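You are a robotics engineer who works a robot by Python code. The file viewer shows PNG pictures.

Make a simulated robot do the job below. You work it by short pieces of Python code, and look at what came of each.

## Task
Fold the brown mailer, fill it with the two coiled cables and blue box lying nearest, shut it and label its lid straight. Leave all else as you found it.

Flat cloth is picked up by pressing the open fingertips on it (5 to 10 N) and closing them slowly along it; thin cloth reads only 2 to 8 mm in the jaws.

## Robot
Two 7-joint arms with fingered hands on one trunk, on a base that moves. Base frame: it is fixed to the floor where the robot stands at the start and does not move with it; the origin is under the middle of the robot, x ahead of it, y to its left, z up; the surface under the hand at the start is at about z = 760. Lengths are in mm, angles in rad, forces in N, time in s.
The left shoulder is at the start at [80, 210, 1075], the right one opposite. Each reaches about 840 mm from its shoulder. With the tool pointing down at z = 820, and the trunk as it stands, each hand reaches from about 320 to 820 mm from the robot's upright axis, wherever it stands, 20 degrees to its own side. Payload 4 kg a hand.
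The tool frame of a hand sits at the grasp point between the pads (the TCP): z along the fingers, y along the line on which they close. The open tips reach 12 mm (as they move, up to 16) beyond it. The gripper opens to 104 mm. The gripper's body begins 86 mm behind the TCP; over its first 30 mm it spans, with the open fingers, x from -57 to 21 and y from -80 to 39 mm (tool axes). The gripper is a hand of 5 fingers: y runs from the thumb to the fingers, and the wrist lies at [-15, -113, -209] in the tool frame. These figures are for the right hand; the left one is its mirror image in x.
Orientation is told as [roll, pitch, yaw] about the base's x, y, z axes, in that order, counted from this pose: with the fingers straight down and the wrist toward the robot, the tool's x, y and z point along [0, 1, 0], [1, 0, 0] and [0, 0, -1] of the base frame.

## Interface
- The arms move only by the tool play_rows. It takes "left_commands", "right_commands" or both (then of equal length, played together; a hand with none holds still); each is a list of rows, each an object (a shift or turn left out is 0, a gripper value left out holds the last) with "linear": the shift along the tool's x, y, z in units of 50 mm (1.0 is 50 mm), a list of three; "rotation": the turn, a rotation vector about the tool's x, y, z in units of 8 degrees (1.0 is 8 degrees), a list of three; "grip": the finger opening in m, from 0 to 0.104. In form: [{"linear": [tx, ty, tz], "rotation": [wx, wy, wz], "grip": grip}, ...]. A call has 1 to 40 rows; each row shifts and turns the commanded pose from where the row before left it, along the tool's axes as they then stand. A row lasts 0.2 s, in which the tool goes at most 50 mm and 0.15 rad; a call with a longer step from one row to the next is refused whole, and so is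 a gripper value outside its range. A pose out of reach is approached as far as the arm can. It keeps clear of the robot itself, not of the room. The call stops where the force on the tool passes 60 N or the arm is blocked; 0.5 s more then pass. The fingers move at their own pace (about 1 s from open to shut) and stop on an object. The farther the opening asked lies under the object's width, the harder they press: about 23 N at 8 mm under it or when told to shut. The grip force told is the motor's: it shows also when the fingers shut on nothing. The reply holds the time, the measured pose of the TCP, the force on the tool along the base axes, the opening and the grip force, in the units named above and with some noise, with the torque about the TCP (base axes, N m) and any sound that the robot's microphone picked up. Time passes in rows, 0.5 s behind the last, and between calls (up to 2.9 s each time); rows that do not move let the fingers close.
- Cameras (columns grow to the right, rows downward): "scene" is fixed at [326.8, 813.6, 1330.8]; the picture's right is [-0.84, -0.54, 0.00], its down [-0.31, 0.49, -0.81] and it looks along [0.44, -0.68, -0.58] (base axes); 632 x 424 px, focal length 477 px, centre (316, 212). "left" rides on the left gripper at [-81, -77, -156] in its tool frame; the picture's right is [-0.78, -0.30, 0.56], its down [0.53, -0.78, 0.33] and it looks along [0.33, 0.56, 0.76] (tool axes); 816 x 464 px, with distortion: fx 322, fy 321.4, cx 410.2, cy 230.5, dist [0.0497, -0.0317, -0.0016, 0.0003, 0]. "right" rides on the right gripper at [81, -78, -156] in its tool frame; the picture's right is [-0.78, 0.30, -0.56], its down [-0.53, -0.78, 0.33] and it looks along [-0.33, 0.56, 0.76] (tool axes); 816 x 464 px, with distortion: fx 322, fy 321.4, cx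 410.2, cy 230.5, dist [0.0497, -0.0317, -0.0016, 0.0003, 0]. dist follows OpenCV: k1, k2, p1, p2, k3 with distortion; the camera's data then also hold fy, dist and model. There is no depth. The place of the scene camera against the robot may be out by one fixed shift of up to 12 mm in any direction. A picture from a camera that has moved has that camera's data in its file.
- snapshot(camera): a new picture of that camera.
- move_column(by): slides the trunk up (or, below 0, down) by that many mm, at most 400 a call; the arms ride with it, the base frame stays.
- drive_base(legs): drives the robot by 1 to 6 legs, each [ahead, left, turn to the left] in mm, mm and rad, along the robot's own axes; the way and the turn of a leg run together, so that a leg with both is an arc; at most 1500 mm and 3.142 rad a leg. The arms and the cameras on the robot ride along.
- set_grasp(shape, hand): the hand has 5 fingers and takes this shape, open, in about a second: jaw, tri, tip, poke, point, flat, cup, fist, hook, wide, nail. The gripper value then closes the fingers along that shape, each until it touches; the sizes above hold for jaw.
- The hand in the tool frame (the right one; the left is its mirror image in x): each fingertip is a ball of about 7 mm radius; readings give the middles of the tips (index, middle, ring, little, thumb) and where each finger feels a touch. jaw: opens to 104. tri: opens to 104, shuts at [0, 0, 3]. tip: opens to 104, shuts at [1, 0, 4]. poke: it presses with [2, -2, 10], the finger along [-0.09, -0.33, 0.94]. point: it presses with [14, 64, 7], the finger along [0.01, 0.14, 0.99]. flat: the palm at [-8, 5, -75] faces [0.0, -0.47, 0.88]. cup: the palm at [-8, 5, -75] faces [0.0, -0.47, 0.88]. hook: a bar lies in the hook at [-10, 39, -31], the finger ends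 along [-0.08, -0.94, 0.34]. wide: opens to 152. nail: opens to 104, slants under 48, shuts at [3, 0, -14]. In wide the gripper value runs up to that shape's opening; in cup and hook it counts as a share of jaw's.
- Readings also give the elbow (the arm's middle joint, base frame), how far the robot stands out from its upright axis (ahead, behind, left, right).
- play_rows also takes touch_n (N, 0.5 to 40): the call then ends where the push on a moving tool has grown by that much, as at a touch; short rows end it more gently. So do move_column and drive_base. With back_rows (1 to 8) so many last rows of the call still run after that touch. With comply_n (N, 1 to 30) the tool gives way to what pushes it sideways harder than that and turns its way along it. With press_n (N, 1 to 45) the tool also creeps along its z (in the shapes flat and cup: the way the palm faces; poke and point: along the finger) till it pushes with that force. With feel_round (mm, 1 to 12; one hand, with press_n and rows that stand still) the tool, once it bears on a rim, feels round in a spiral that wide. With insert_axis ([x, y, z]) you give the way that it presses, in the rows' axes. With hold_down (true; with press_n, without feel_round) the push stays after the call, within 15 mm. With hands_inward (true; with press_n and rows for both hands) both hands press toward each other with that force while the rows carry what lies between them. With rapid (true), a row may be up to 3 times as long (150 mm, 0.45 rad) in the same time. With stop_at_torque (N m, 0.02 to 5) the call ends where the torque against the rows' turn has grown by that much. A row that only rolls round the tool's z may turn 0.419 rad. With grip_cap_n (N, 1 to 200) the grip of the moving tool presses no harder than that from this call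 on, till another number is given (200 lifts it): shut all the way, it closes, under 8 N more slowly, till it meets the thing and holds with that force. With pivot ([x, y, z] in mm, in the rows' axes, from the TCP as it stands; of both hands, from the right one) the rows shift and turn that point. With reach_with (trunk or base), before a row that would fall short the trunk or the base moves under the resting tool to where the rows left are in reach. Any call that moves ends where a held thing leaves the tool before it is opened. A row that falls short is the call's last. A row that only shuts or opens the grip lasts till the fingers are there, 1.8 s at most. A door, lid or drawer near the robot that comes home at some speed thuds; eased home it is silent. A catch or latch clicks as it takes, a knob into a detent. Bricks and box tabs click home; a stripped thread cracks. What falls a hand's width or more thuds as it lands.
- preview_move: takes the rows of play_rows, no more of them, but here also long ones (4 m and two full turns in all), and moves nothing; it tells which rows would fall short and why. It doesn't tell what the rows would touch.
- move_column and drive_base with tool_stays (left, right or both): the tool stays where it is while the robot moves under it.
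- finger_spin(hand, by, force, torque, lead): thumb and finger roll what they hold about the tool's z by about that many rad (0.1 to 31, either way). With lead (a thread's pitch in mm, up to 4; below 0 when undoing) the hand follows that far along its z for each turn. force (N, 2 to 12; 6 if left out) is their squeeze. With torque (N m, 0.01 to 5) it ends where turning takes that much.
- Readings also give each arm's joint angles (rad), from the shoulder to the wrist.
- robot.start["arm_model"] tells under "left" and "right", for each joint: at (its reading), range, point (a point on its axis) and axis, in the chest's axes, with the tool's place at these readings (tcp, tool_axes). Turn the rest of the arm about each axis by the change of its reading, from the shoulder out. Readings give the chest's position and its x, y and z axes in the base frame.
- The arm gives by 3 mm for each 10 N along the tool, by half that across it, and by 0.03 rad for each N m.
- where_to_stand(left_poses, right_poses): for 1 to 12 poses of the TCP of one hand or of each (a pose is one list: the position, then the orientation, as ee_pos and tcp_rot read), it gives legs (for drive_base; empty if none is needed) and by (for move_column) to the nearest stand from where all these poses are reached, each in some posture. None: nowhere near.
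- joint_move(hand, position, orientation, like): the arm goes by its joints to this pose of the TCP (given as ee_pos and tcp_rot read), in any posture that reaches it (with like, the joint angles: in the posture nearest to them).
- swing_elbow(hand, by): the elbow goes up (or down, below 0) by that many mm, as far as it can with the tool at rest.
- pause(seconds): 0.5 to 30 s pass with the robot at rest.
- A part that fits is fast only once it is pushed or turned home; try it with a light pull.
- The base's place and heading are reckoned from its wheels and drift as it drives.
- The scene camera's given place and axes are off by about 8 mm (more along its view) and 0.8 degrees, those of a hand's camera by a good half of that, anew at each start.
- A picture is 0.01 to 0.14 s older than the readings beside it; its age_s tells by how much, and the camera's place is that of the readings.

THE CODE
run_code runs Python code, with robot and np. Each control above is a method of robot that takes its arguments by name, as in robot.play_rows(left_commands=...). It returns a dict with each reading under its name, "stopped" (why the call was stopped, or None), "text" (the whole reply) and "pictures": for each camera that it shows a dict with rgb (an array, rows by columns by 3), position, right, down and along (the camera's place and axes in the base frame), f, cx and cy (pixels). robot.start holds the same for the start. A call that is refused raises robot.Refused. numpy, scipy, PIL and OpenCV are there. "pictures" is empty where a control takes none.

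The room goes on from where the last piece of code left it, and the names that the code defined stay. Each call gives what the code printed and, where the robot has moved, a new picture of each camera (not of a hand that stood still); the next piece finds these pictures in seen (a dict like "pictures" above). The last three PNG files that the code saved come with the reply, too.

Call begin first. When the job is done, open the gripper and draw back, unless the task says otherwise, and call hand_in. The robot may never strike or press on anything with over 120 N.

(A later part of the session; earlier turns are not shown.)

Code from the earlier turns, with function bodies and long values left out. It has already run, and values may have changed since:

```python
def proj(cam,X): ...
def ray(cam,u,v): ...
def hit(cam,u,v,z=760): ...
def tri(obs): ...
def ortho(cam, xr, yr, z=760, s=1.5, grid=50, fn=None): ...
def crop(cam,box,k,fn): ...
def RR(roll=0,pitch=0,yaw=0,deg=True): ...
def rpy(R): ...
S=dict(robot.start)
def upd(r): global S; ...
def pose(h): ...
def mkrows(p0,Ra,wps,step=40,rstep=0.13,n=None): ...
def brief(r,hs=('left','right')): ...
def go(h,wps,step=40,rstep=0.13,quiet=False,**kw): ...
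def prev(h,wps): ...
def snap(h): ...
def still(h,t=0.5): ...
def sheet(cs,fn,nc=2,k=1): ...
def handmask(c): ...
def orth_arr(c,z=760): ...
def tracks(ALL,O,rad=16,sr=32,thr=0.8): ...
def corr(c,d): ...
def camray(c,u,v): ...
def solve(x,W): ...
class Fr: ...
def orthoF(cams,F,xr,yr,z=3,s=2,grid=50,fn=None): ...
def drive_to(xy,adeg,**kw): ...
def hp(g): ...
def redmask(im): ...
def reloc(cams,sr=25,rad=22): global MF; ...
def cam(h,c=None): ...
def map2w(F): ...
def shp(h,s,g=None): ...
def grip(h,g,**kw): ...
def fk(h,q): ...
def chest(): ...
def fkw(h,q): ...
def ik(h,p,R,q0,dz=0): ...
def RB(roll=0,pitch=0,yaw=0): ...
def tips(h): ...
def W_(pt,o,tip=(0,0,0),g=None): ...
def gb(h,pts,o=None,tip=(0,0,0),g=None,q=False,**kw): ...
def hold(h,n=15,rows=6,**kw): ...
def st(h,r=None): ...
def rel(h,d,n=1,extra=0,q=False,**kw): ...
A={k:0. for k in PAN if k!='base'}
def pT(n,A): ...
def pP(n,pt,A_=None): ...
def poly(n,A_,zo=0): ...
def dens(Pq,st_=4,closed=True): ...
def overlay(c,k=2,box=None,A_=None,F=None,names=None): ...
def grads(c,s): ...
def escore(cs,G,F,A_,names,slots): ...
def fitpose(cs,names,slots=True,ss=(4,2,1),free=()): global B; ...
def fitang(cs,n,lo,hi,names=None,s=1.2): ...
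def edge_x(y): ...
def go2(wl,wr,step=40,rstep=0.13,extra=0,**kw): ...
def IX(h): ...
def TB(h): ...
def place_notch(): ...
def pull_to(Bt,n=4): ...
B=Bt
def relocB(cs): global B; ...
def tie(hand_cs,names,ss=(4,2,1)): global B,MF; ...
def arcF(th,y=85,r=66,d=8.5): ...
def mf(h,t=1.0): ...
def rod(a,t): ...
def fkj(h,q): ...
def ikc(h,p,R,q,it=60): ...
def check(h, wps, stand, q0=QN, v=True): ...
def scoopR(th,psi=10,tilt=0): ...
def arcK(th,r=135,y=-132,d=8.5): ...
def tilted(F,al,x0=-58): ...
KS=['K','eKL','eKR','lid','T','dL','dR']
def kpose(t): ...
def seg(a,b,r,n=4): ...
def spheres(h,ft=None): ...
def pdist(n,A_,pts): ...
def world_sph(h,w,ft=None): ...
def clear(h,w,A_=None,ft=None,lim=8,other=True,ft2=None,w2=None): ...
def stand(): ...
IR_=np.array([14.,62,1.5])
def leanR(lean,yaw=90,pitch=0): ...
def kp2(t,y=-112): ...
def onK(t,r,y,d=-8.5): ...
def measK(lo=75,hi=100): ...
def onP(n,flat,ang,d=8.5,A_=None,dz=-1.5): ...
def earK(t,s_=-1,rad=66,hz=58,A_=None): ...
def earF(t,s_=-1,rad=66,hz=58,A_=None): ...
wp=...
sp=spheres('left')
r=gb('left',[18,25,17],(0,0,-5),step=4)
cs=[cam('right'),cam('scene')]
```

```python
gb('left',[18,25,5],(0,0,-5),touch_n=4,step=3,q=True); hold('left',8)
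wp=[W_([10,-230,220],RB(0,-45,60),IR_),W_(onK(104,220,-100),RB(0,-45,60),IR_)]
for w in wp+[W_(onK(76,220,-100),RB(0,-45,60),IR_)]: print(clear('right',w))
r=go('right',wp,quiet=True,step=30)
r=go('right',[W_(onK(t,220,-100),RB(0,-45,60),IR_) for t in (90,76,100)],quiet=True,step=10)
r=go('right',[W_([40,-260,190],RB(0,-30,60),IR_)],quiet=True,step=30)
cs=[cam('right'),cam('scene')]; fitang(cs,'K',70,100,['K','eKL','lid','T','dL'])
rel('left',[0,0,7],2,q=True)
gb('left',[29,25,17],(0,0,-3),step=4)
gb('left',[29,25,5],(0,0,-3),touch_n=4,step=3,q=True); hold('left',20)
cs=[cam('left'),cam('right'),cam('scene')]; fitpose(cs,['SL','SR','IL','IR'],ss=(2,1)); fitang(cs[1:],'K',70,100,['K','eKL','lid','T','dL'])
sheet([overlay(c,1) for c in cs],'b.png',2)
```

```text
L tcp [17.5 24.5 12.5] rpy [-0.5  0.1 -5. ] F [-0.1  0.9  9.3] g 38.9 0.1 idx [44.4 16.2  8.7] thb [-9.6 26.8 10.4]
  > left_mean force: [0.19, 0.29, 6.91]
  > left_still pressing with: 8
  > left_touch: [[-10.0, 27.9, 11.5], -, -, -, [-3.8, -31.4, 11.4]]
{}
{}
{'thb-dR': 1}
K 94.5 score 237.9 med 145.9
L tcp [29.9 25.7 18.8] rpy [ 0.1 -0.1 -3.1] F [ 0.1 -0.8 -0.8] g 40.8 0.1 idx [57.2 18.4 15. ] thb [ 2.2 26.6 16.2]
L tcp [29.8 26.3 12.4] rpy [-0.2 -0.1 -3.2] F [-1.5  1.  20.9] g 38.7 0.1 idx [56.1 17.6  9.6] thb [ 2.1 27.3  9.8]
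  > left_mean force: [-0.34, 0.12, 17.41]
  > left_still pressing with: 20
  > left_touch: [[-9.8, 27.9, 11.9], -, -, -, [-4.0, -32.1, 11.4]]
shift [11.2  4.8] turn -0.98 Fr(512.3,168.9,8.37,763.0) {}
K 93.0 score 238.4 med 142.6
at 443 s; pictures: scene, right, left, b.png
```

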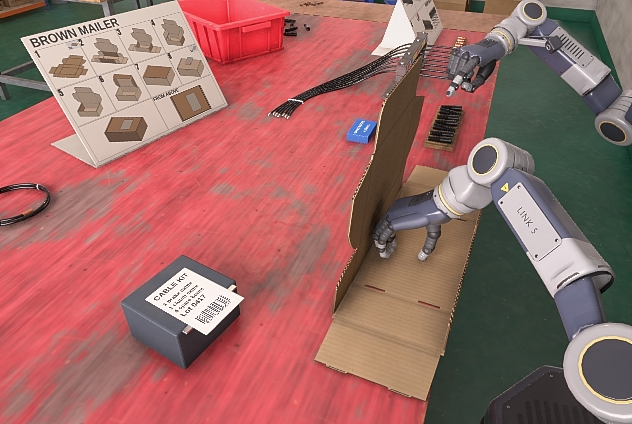

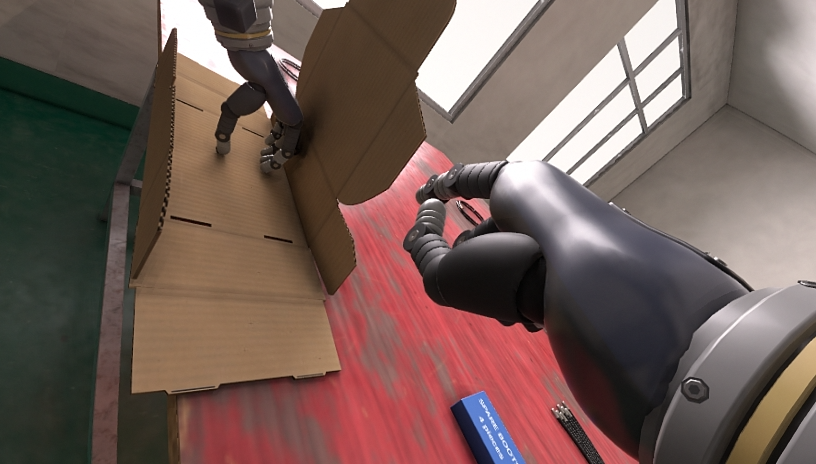

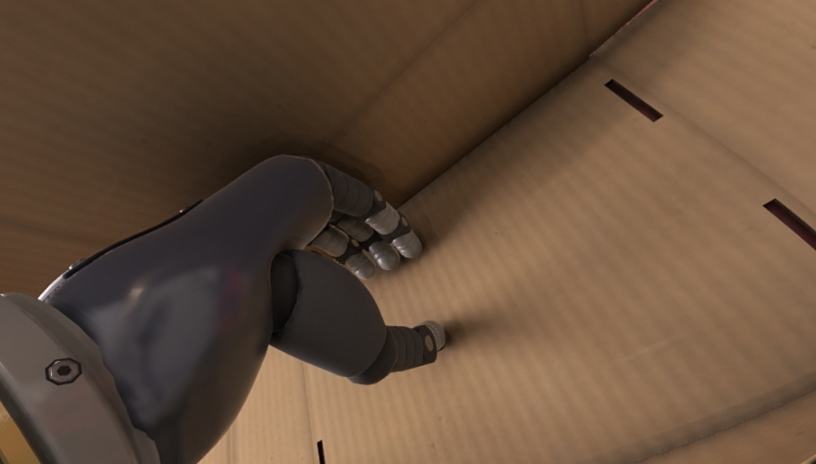

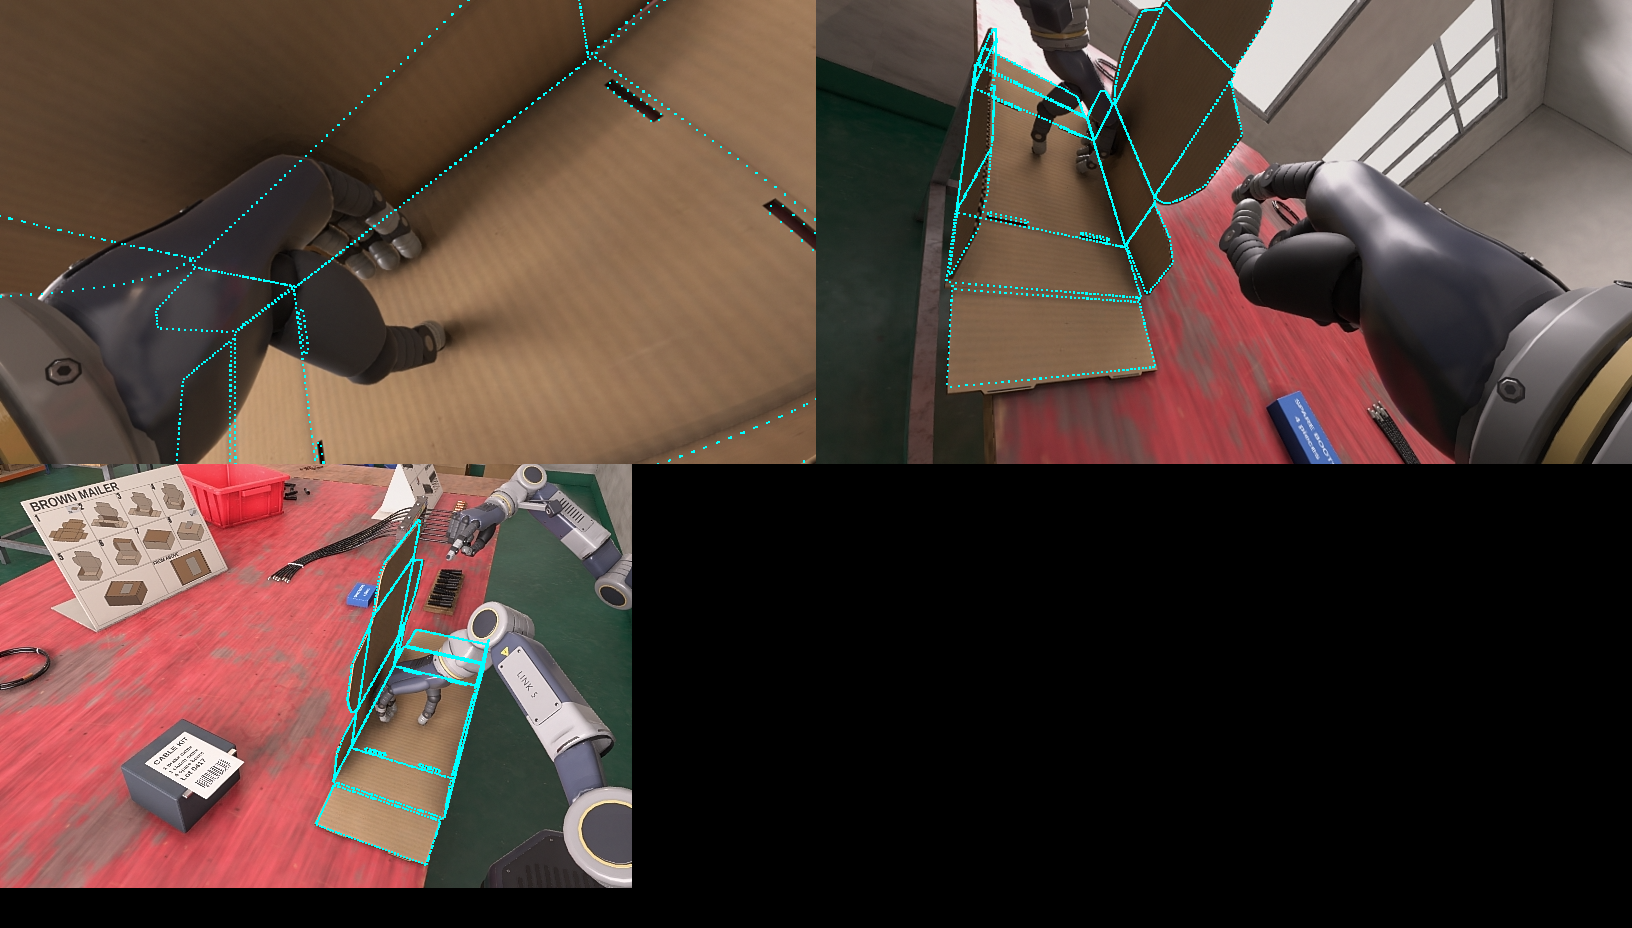

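```python
def notes(r):
    if r.get('stopped'): print('  STOPPED:',r['stopped'][:110])
    for l in r['text'].split('\n'):
        if any(w in l.lower() for w in ('sound','click','thud','short','heard','crack','tear','microph')): print('  >>',l[:260])
def go(h,wps,step=40,rstep=0.13,quiet=False,extra=0,**kw):
    p,R=pose(h); rows=mkrows(p,R,wps,step,rstep)+[{}]*extra
    for i in range(0,len(rows),40):
        r=upd(robot.play_rows(**{h+'_commands':rows[i:i+40]},**kw))
        if not ('touch_n' in kw and r['stopped']): notes(r)
        if r['stopped'] or 'short by' in r['text']: break
    return r
hold('left',6); grip('left',52); hold('left',20)
A['K']=90
def earK(t,s_=-1,rad=64,hz=48,A_=None):
    yaw=np.interp(t,[0,40,90,135],[70,70,55,50]); lean=np.interp(t,[0,40,90,135],[8,0,-10,-10]); pit=np.interp(t,[0,60,135],[-5,-5,0])
    return W_(onP('eK'+('R' if s_<0 else 'L'),(84.5+hz,s_*(125.3+rad)),t,A_=A_),leanR(lean,-s_*yaw,pit),IR_*[-s_,1,1])
for t in (-22,0,20,45,70,90,110,134):
    print(t,clear('right',earK(t),{'eKR':max(t,-5)}))
wp=[W_([112,-240,100],leanR(0,70,-5),IR_),W_([118,-230,52],leanR(4,70,-5),IR_),earK(-22)]
for w in wp: print(clear('right',w))
r=go('right',wp,step=30); st('right')
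cs=[cam('left'),cam('right'),cam('scene')]; fitpose(cs,['SL','SR','IL','IR'],ss=(2,1)); fitang(cs,'K',70,100,['K','eKL','lid','T','dL']); st('left')
crop(cs[1],(150,100,550,464),3,'a.png')
```

```text
L tcp [19.1 20.5 11.9] rpy [-0.1 -0.1 -2.3] F [ 0.1 -0.1  3.6] g 42.5 0.2 idx [46.7 12.3  7.8] thb [-10.1  20.5  10.1]
  > left_mean force: [-0.42, 0.32, 7.24]
  > left_still pressing with: 6
  > left_touch: [[-9.1, 30.0, 11.6], [7.3, 25.7, 12.1], -, -, -]
L tcp [20.5 20.  11.7] rpy [-0.4 -0.5 -2.1] F [ 2.  -0.5 18.3] g 47.3 1.0 idx [51.1 12.6  9.3] thb [-4.7 20.3  9.5]
  > left_mean force: [1.95, 0.07, 17.46]
  > left_still pressing with: 20
  > left_touch: [[-10.3, 33.5, 11.3], [9.1, 29.8, 11.5], -, -, [-5.0, -27.1, 11.0]]
-22 {}
0 {'idx-eKR': 3, 'idxT-eKR': 1}
20 {'idx-eKR': 1, 'idxT-eKR': 1}
45 {'idx-eKR': -2, 'idxT-eKR': 0}
70 {'idx-eKR': -3, 'idxT-eKR': 0}
90 {'idx-eKR': -3, 'idxT-eKR': 0}
110 {'idx-eKR': -3, 'idxT-eKR': 0}
134 {'idx-eKR': -3, 'idxT-eKR': -1}
{}
{}
{}
R tcp [ 106.3 -243.8   45. ] rpy [ 7.4 -2.1 69.8] F [-0.4 -0.2  0.5] g 0.0 0.2 idx [ 115.3 -180.4   48.7] thb [ 103.1 -210.6   74.3]
shift [ 1.7 -2.1] turn 0.14 Fr(514.3,167.1,8.52,763.0) {}
K 89.0 score 185.6 med 104.6
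L tcp [19.1 22.  11.7] rpy [-0.3 -0.6 -2.4] F [ 1.5  0.8 20.8] g 46.8 0.6 idx [49.7 14.5  9.3] thb [-6.  22.4  9.5]
at 449 s; pictures: scene, right, left, a.png
```

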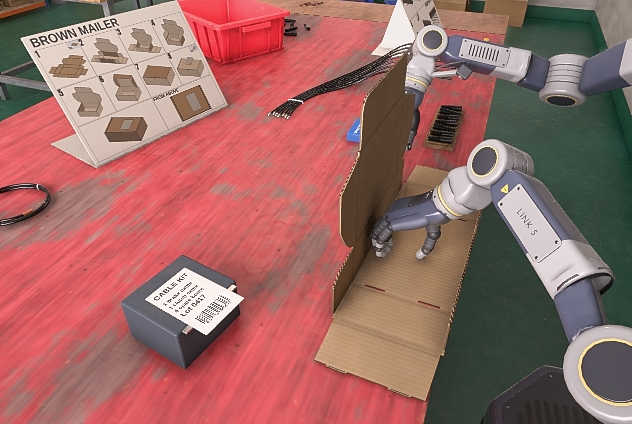

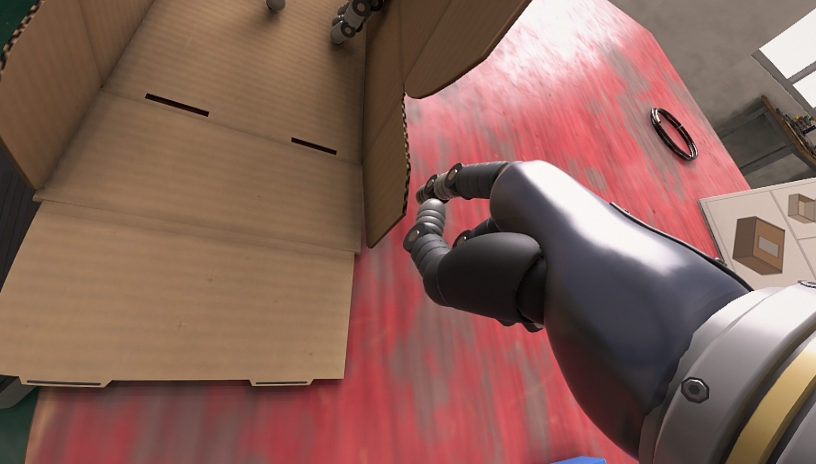

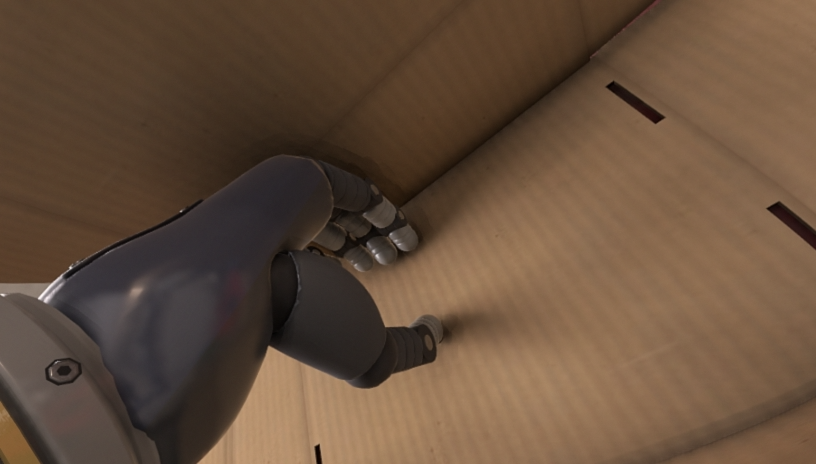

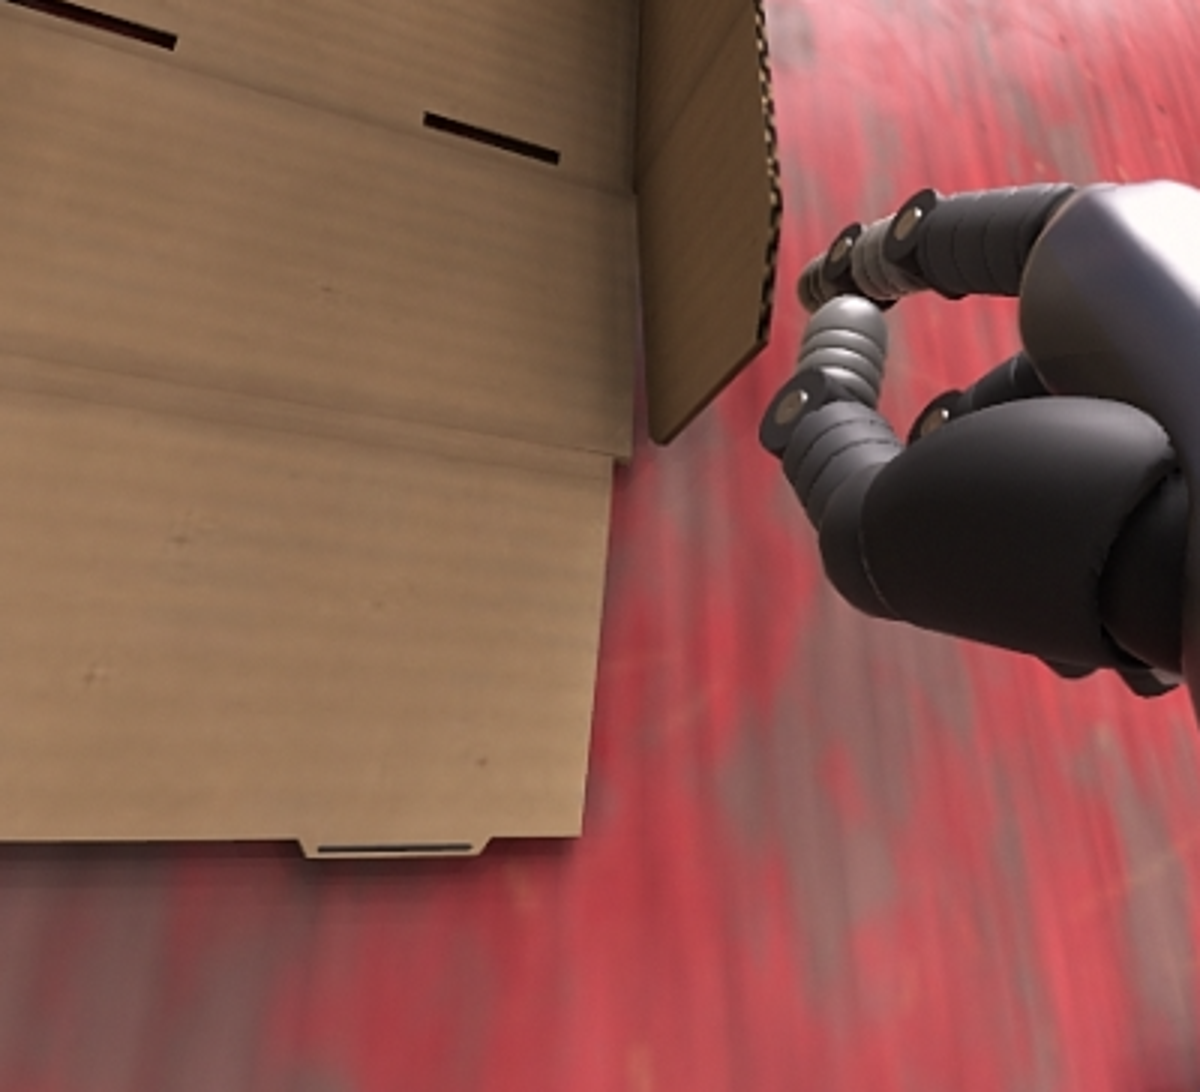

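```python
r=go('right',[earK(t) for t in (-5,5,15,25,35)],step=5,touch_n=5); st('right',r); print(mf('right',0.5))
cs=[cam('left'),cam('right'),cam('scene')]; fitang(cs,'K',80,110,['K','eKL','lid','T','dL']); fitang(cs,'eKR',-5,50)
sheet([overlay(c,1) for c in cs],'b.png',2)
```

```text
R tcp [  48.2 -244.9   44.2] rpy [ 1.1 -4.9 69.5] F [1.  0.2 0.3] g 0.0 0.0 idx [  57.4 -181.6   49.5] thb [  41.9 -211.8   73.2]
  > right_touch: [[19.8, 64.3, 0.1], -, -, -, -]
[ 1.39 -1.    0.27]
K 89.5 score 199.3 med 126.1
eKR 32.0 score 46.2 med 29.0
at 453 s; pictures: scene, right, b.png
```

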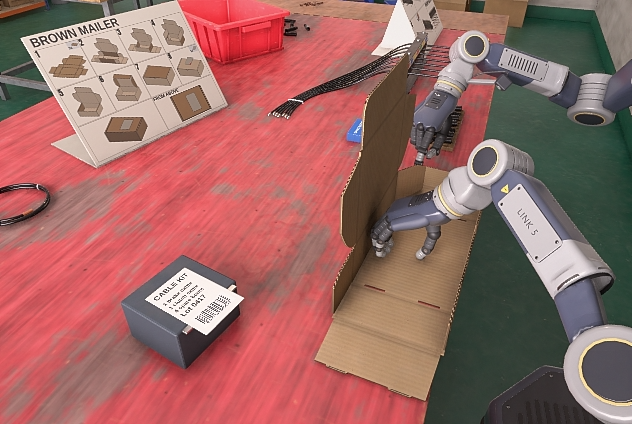

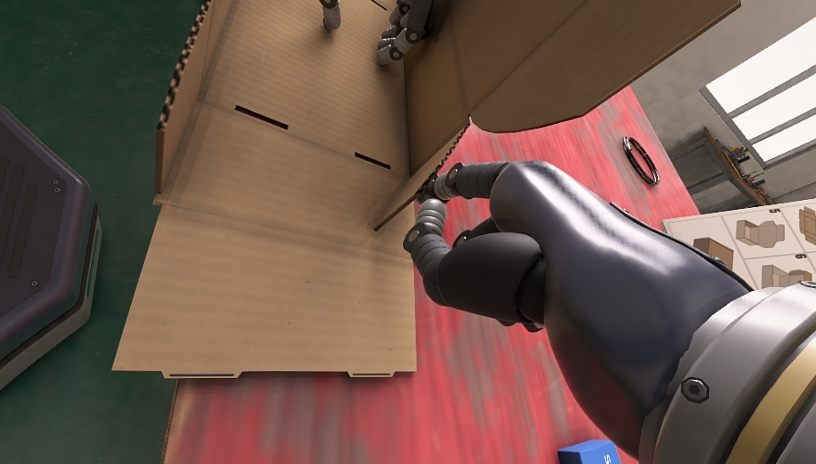

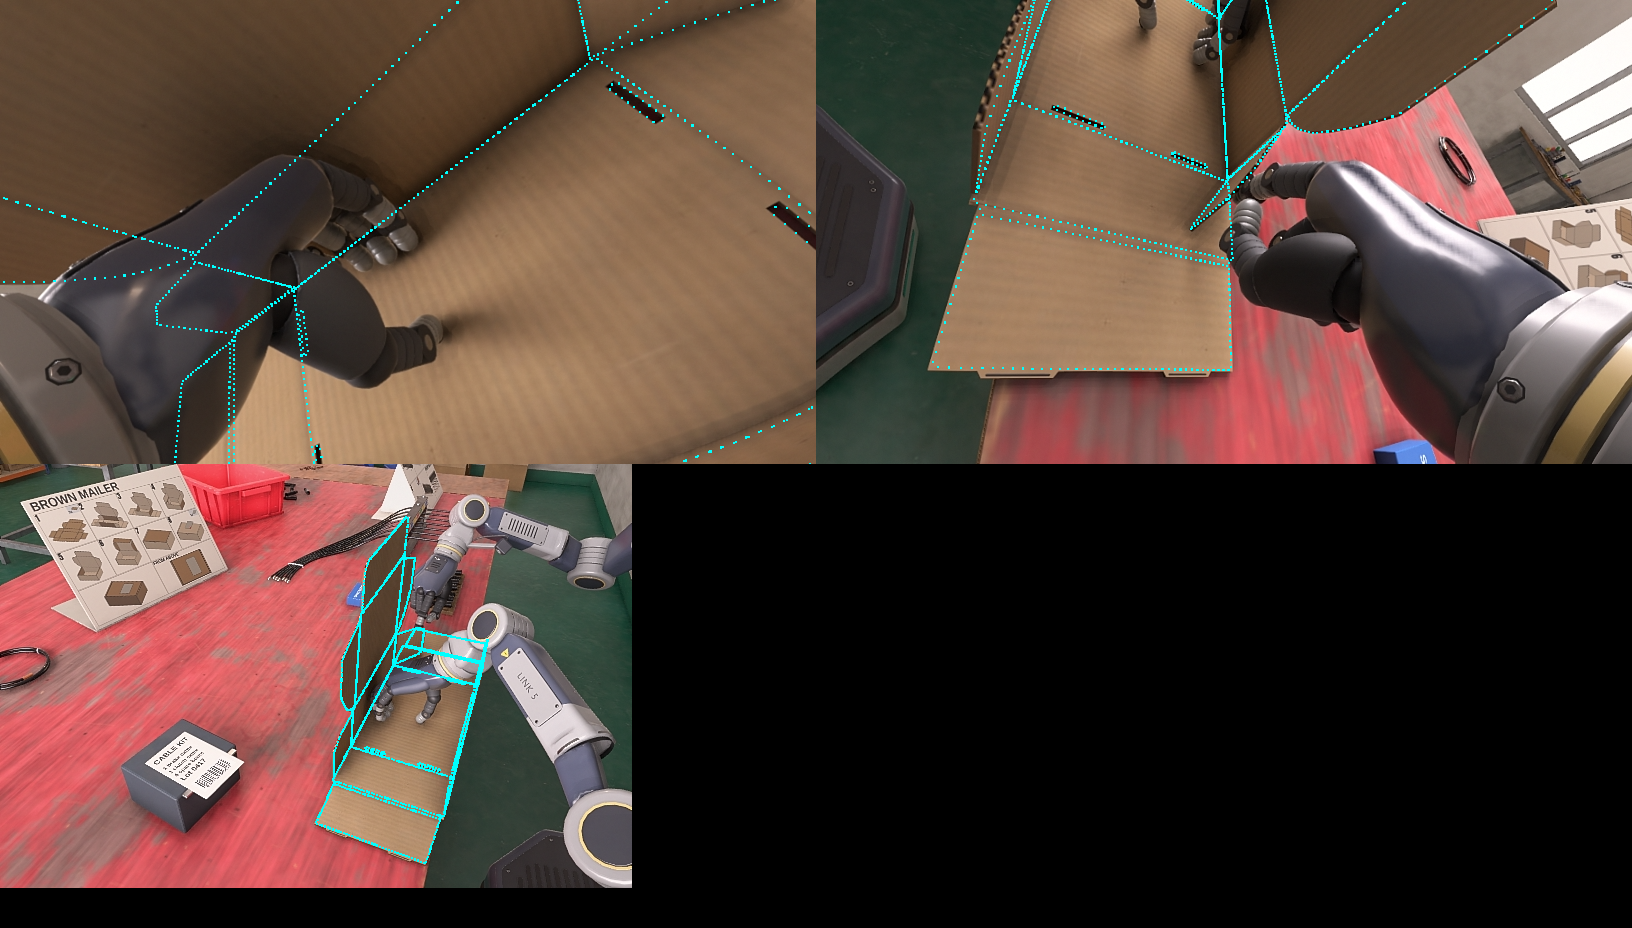

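```python
r=go('right',[earK(t) for t in (50,65,80,95,110,120,128)],step=6,touch_n=6); st('right',r); print(mf('right',0.5))
cs=[cam('left'),cam('right'),cam('scene')]; fitang(cs,'eKR',100,145)
sheet([overlay(c,1) for c in cs],'a.png',2)
r=go('right',[earK(t) for t in (115,100,85,70)],step=7); st('right',r)
rel('right',[0,-20,70],3,q=True); upd(robot.pause(seconds=0.5))
cs=[cam('left'),cam('right'),cam('scene')]; fitang(cs,'K',80,110,['K','eKL','lid','T','dL']); fitang(cs,'eKR',60,110)
sheet([overlay(c,1) for c in cs],'b.png',2)
```

```text
R tcp [  -1.6 -149.2   43.7] rpy [-7.6 -6.6 51.6] F [-1.  -1.3  0.8] g 96.1 0.1 idx [ 26.8 -91.9  48.9] thb [  -0.8 -114.    70.6]
  > right_touch: [[11.9, 69.5, 4.8], -, -, -, -]
[-0.67 -0.66  0.12]
eKR 128.0 score 38.4 med 27.1
R tcp [  12.1 -216.4   42.7] rpy [-5.2 -7.2 61.8] F [-0.3  0.3  0.1] g 96.2 0.0 idx [  29.  -156.2   49.1] thb [   7.4 -182.3   70.8]
K 89.0 score 219.4 med 145.8
eKR 86.5 score 61.5 med 25.7
at 463 s; pictures: scene, right, a.png, b.png
```

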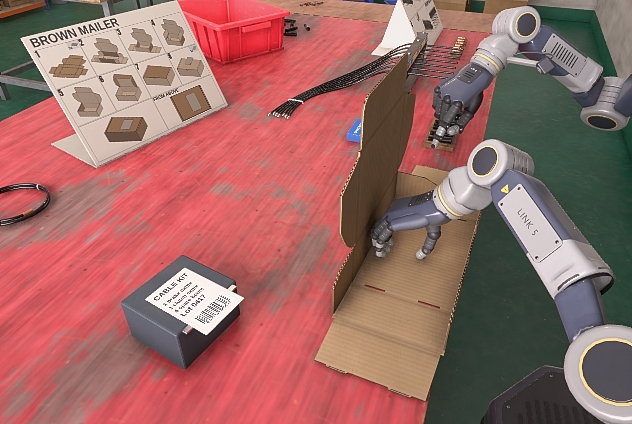

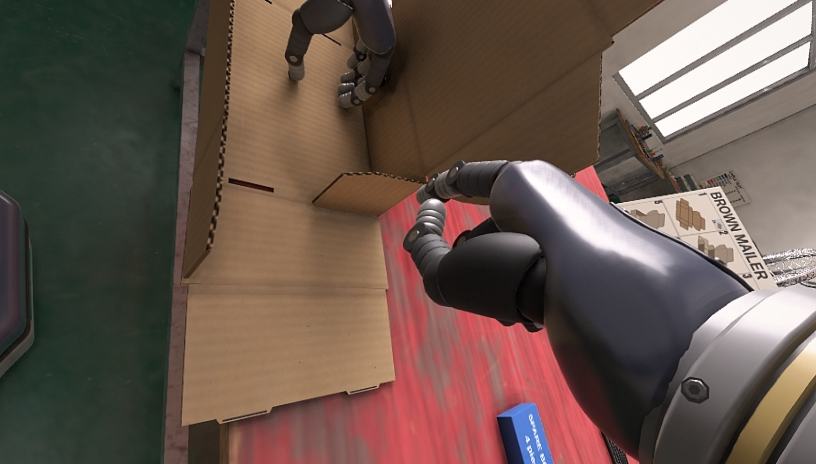

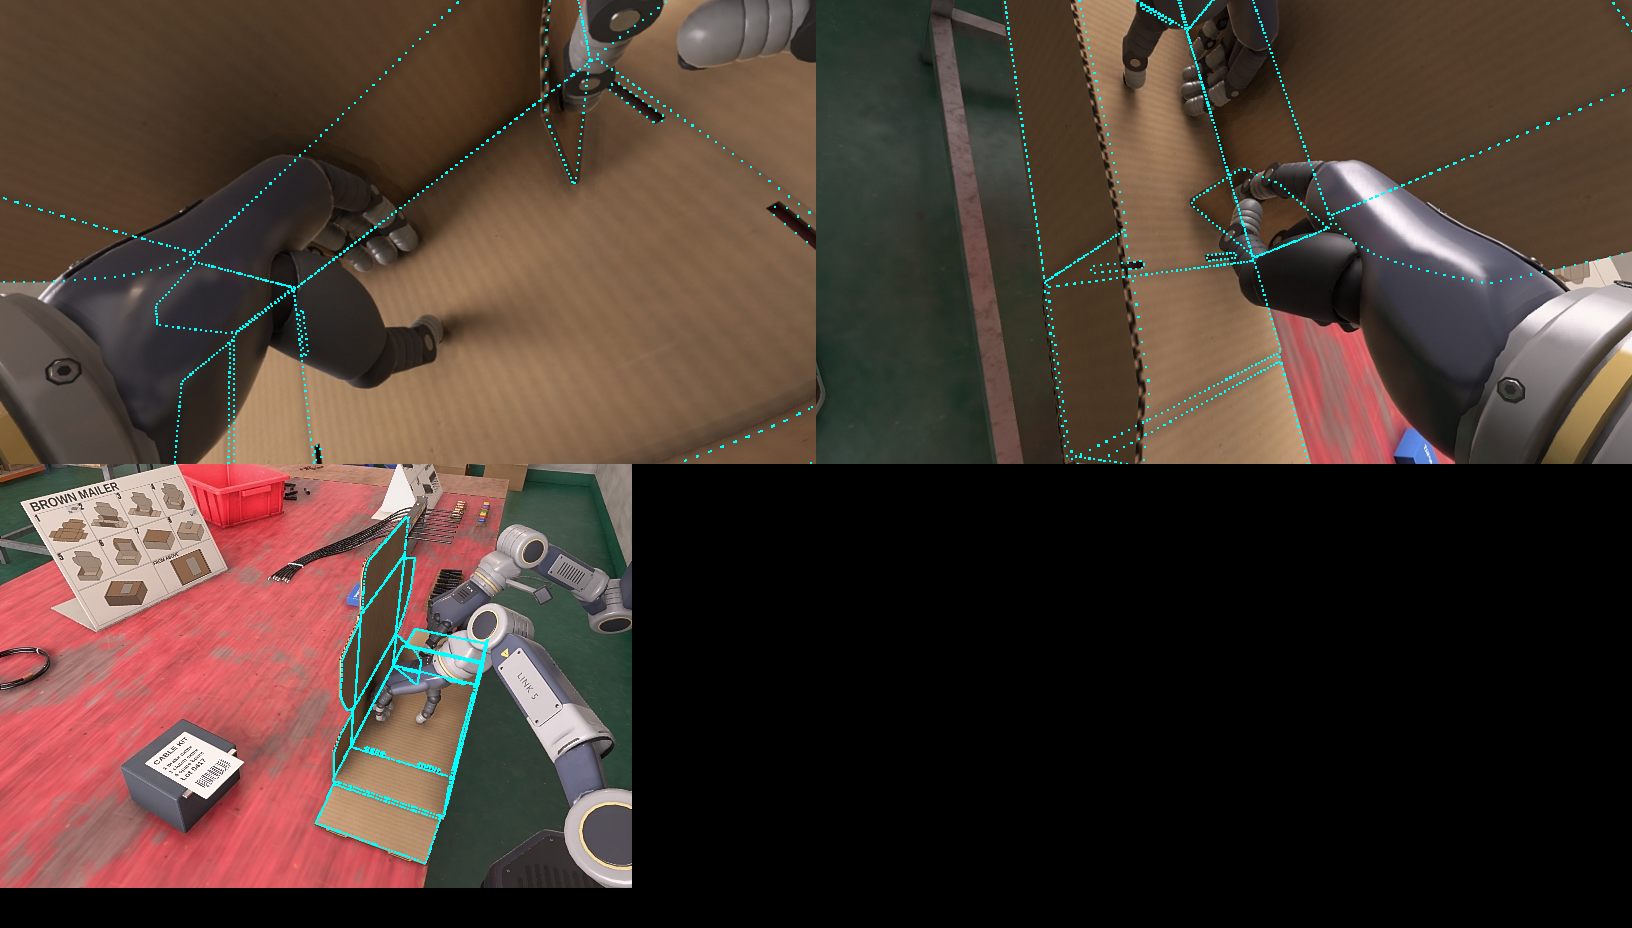

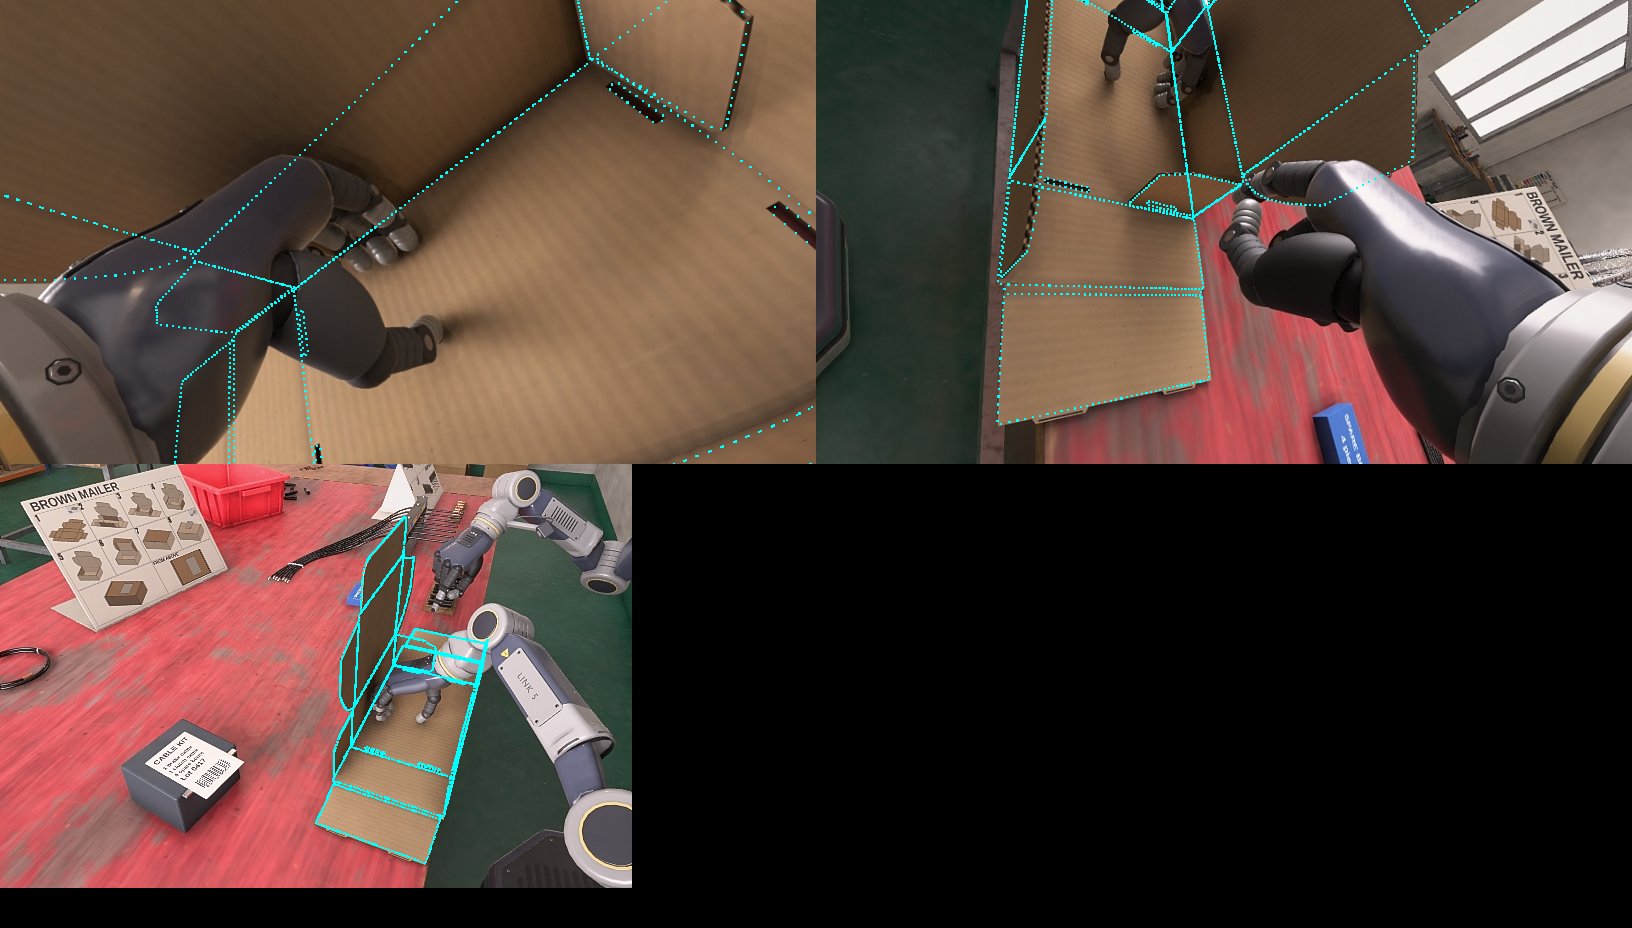

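```python
def fin(t,y=-105): return W_(arcF(t,y,64,-8.5),leanR(0,70,0),IR_)
wp=[W_([-55,-105,125],leanR(0,70,0),IR_),fin(108)]
for w in wp: print(clear('right',w))
print(clear('right',fin(76),{'F':76}))
r=go('right',wp,step=25); st('right')
r=go('right',[fin(t) for t in (95,85,76)],step=4,extra=2); print(mf('right',0.5))
cs=[cam('right'),cam('scene')]; fitang(cs,'F',60,100,['F','eFL','eFR'])
r=go('right',[fin(t) for t in (90,105)],step=4); rel('right',[0,-10,70],3,q=True)
for i in range(2):
    upd(robot.pause(seconds=0.5+4*i)); cs=[cam('right'),cam('scene')]; fitang(cs,'F',70,100,['F','eFL','eFR'])
sheet([overlay(c,1) for c in cs],'b.png',2)
```

```text
{'OTHER idx-cam': 18}
{'thbT-F': 6, 'thb-eFR': 5, 'thbT-eFR': 5}
{'idx-F': 4, 'idxT-F': 0}
R tcp [ -65.8 -167.9   58.2] rpy [-0.3 -0.1 69.9] F [-0.1 -0.6  0.1] g 96.2 0.1 idx [ -57.6 -105.7   58.2] thb [ -72.2 -132.5   84.3]
[ 1.22 -0.1   0.04]
F 78.5 score 126.1 med 72.8
F 81.5 score 144.9 med 84.6
F 81.5 score 146.8 med 86.8
at 477 s; pictures: scene, right, b.png
```

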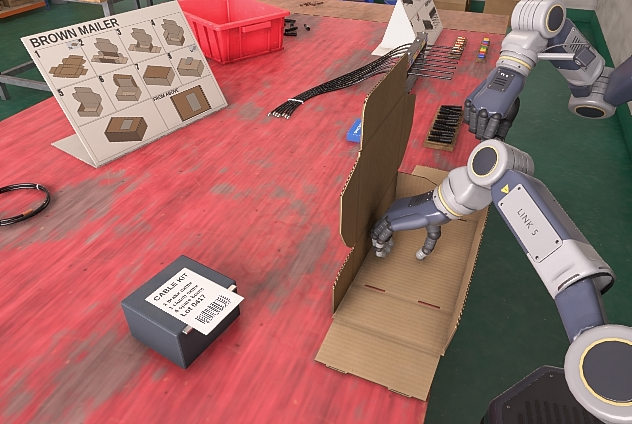

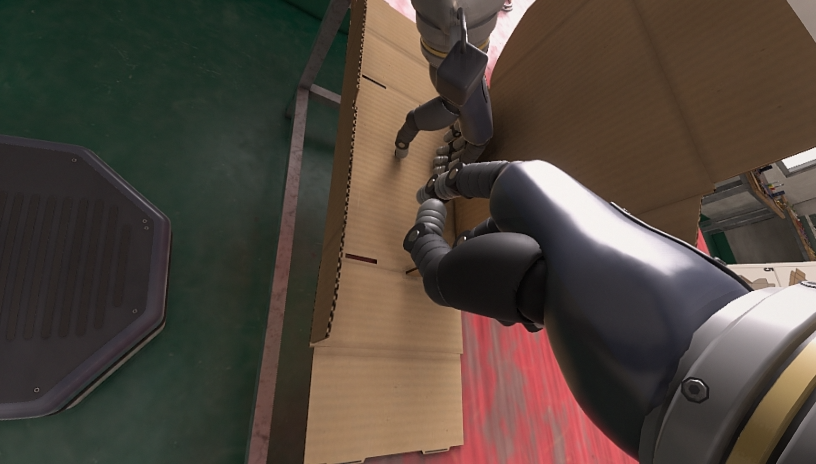

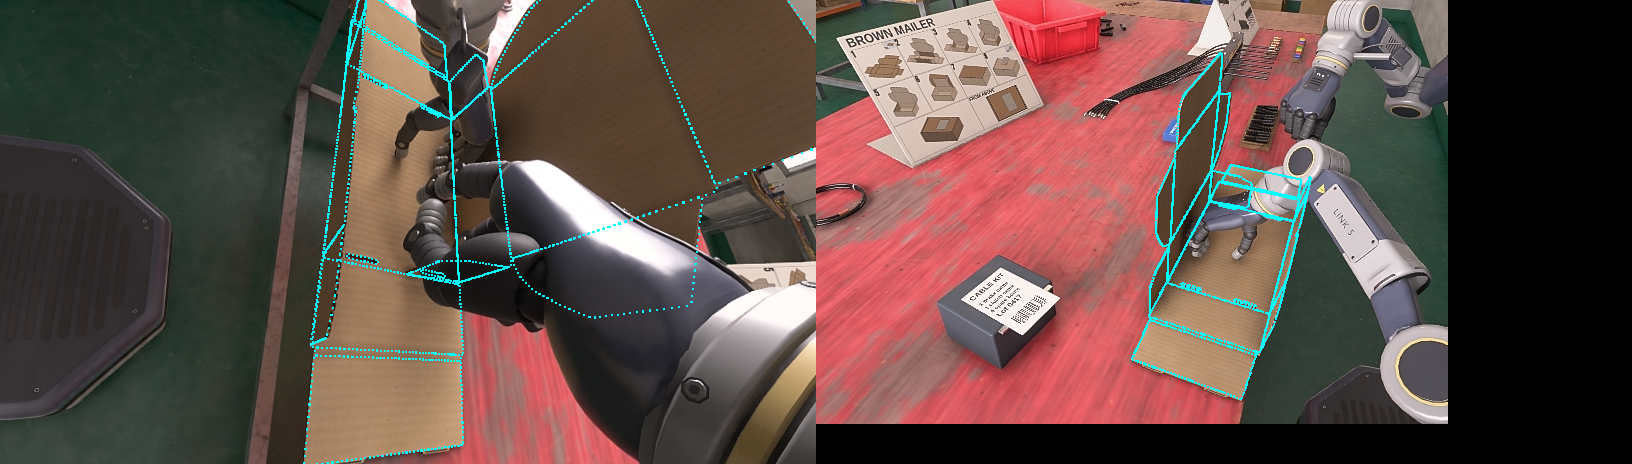

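```python
def earF(t,s_=-1,rad=66,A_=None):
    hz=np.interp(t,[0,40,90],[18,20,40])
    return W_(onP('eF'+('R' if s_<0 else 'L'),(-84.5-hz,s_*(125.3+rad)),t,A_=A_),leanR(np.interp(t,[0,60,100],[-12,-5,0]),-s_*np.interp(t,[0,50,100,135],[45,62,85,95]),np.interp(t,[0,50,135],[-15,-12,-5])),IR_*[-s_,1,1])
A['F']=86
for t in (-20,0,10,20,45,70,90,110,128):
    print(t,clear('right',earF(t),{'eFR':max(t,0)}))
w0=earF(-22); wp=[W_([-100,-230,130],leanR(0,60,-5),IR_),(w0[0]+B.R@[-15,0,80],w0[1]),w0]
check('right',wp+[earF(t) for t in (0,45,90,128)],stand());
r=prev('right',wp+[earF(t) for t in (0,45,90,128)])
```

```text
-20 {}
0 {'idx-eFR': 0, 'idxT-eFR': -1}
10 {'idx-eFR': 0, 'idxT-eFR': -1}
20 {'idx-eFR': 0, 'idxT-eFR': -1}
45 {'idx-eFR': -2, 'idxT-eFR': -2}
70 {'idx-eFR': -3, 'idxT-eFR': -2}
90 {'idx-eFR': -4, 'idxT-eFR': -2}
110 {'idx-eFR': -4, 'idxT-eFR': -2}
128 {'idx-eFR': -3, 'idxT-eFR': -1, 'ring-eKR': 4, 'lit-eKR': 5}
  err 0 margin 0.13 [ 1.74  0.69 -1.07  2.19  1.48 -1.81 -0.63] elbow [-375. -451.  106.]
  err 0 margin 0.12 [ 0.32 -0.63  0.59  2.45  1.32 -1.42 -1.28] elbow [-548. -231.  110.]
  err 0 margin 0.36 [ 0.33 -0.66  0.42  2.2   1.27 -1.22 -1.51] elbow [-556. -232.  117.]
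  err 0 margin 0.40 [ 0.19 -0.57  0.5   2.16  1.24 -1.21 -1.42] elbow [-537. -256.  100.]
  err 0 margin 0.28 [-0.12 -0.02  0.79  2.    0.94 -1.72 -1.3 ] elbow [-384. -259.   44.]
  err 0 margin 0.23 [ 0.94  0.44 -0.67  1.73  1.1  -1.77 -1.1 ] elbow [-285. -352.   66.]
  err 0 margin 0.65 [ 1.07  0.96 -1.37  1.61  1.58 -1.36 -1.02] elbow [-221. -466.  168.]
right hand would fall short: row 6, 7, 8, 9, 10, 11 (row 6: joint 1, 6 at its end (1 is at the shoulder); short by 9.0 mm and 0.035 rad; another posture of the arm reaches the last pose; with reach_with the robot looks for a place from which the rows are in reach)
right fingertips at the last pose, as now bent (base frame): [[498.0, 74.0, 809.0], [536.0, 4.0, 859.0], [553.0, 4.0, 864.0], [564.0, 6.0, 868.0], [501.0, 39.0, 831.0]]
at 477 s; pictures: scene
```

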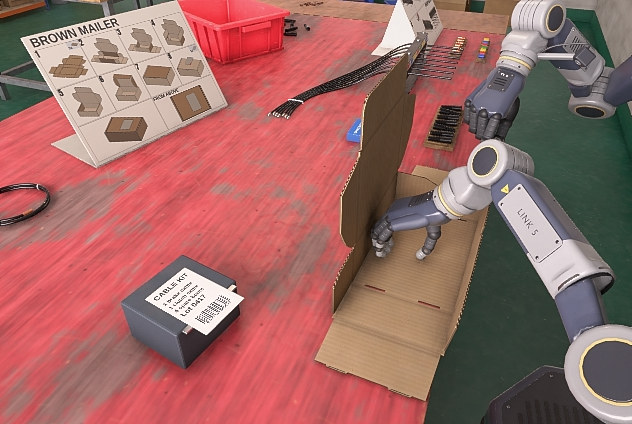

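```python
rel('left',[-12,0,20],2,q=True); rel('left',[-10,0,100],3,q=True)
go2([W_([-70,200,200],(0,0,-25))],[W_([-60,-270,200],(0,0,40))])
drive_to(B.w([-535,0,0])[:2],B.a)
upd(robot.move_column(by=15))
go2([W_([-50,270,220],(0,0,-35))],[W_([-50,-270,220],(0,0,35))])
upd(robot.pause(seconds=0.5))
cs=[cam('left'),cam('right')]
tie(cs,['SL','SR','IL','IR'])
cs.append(cam('scene')); fitang(cs,'F',70,100,['F','eFL','eFR']);  fitang(cs,'K',80,100,['K','eKL','lid','T','dL']); fitang(cs,'eKR',70,100)
print(S['left_joint angles'],S['right_joint angles'],stand())
sheet([overlay(c,1) for c in cs],'b.png',2)
```

```text
L tcp [-70.  200.8 200.7] rpy [  0.2   0.1 -24.9] F [ 0.3  0.5 -0.4] g 51.2 0.1 idx [-41.7 181.4 197.1] thb [-100.9  215.4  198. ]
R tcp [ -60.5 -269.2  201.6] rpy [ 0.1 -0.2 39.7] F [ 0.3 -0.7  0.1] g 0.2 0.0 idx [ -19.7 -217.8  202. ] thb [ -48.1 -235.6  227.8]
[-17.3, 83.8, 0.144] None
L tcp [-51.3 269.8 217.2] rpy [  0.1   0.1 -35.2] F [ 0.2 -0.8  0.8] g 51.2 0.1 idx [-27.  245.5 213.7] thb [-79.2 289.5 214.5]
R tcp [ -50.8 -267.1  217.6] rpy [ 0.   0.  34.7] F [ 0.   0.2 -0.2] g 0.2 0.0 idx [  -5.7 -219.4  217.7] thb [ -35.5 -234.5  243.7]
shift [-1.9 -0.3] turn -0.06 Fr(512.5,166.6,8.46,763.0) {}
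shift [-9.3  2.3] turn -2.62 Fr(502.9,167.5,5.84,763.0) {}
MF Fr(14.9,-16.7,2.04,763.0) box in table [ 58.2 157.    0. ] -5.08
F 84.5 score 201.9 med 103.3
K 88.0 score 287.6 med 166.4
eKR 87.5 score 47.5 med 30.9
[1.021, 1.127, -0.817, 1.742, 1.269, -1.689, -0.182] [1.065, 1.197, -0.929, 1.758, 1.335, -1.592, -0.127] (np.float64(-532.0578525444763), np.float64(-3.483945229464436), np.float64(-0.20650319373534387), 1122.8)
at 486 s; pictures: scene, right, left, b.png
```

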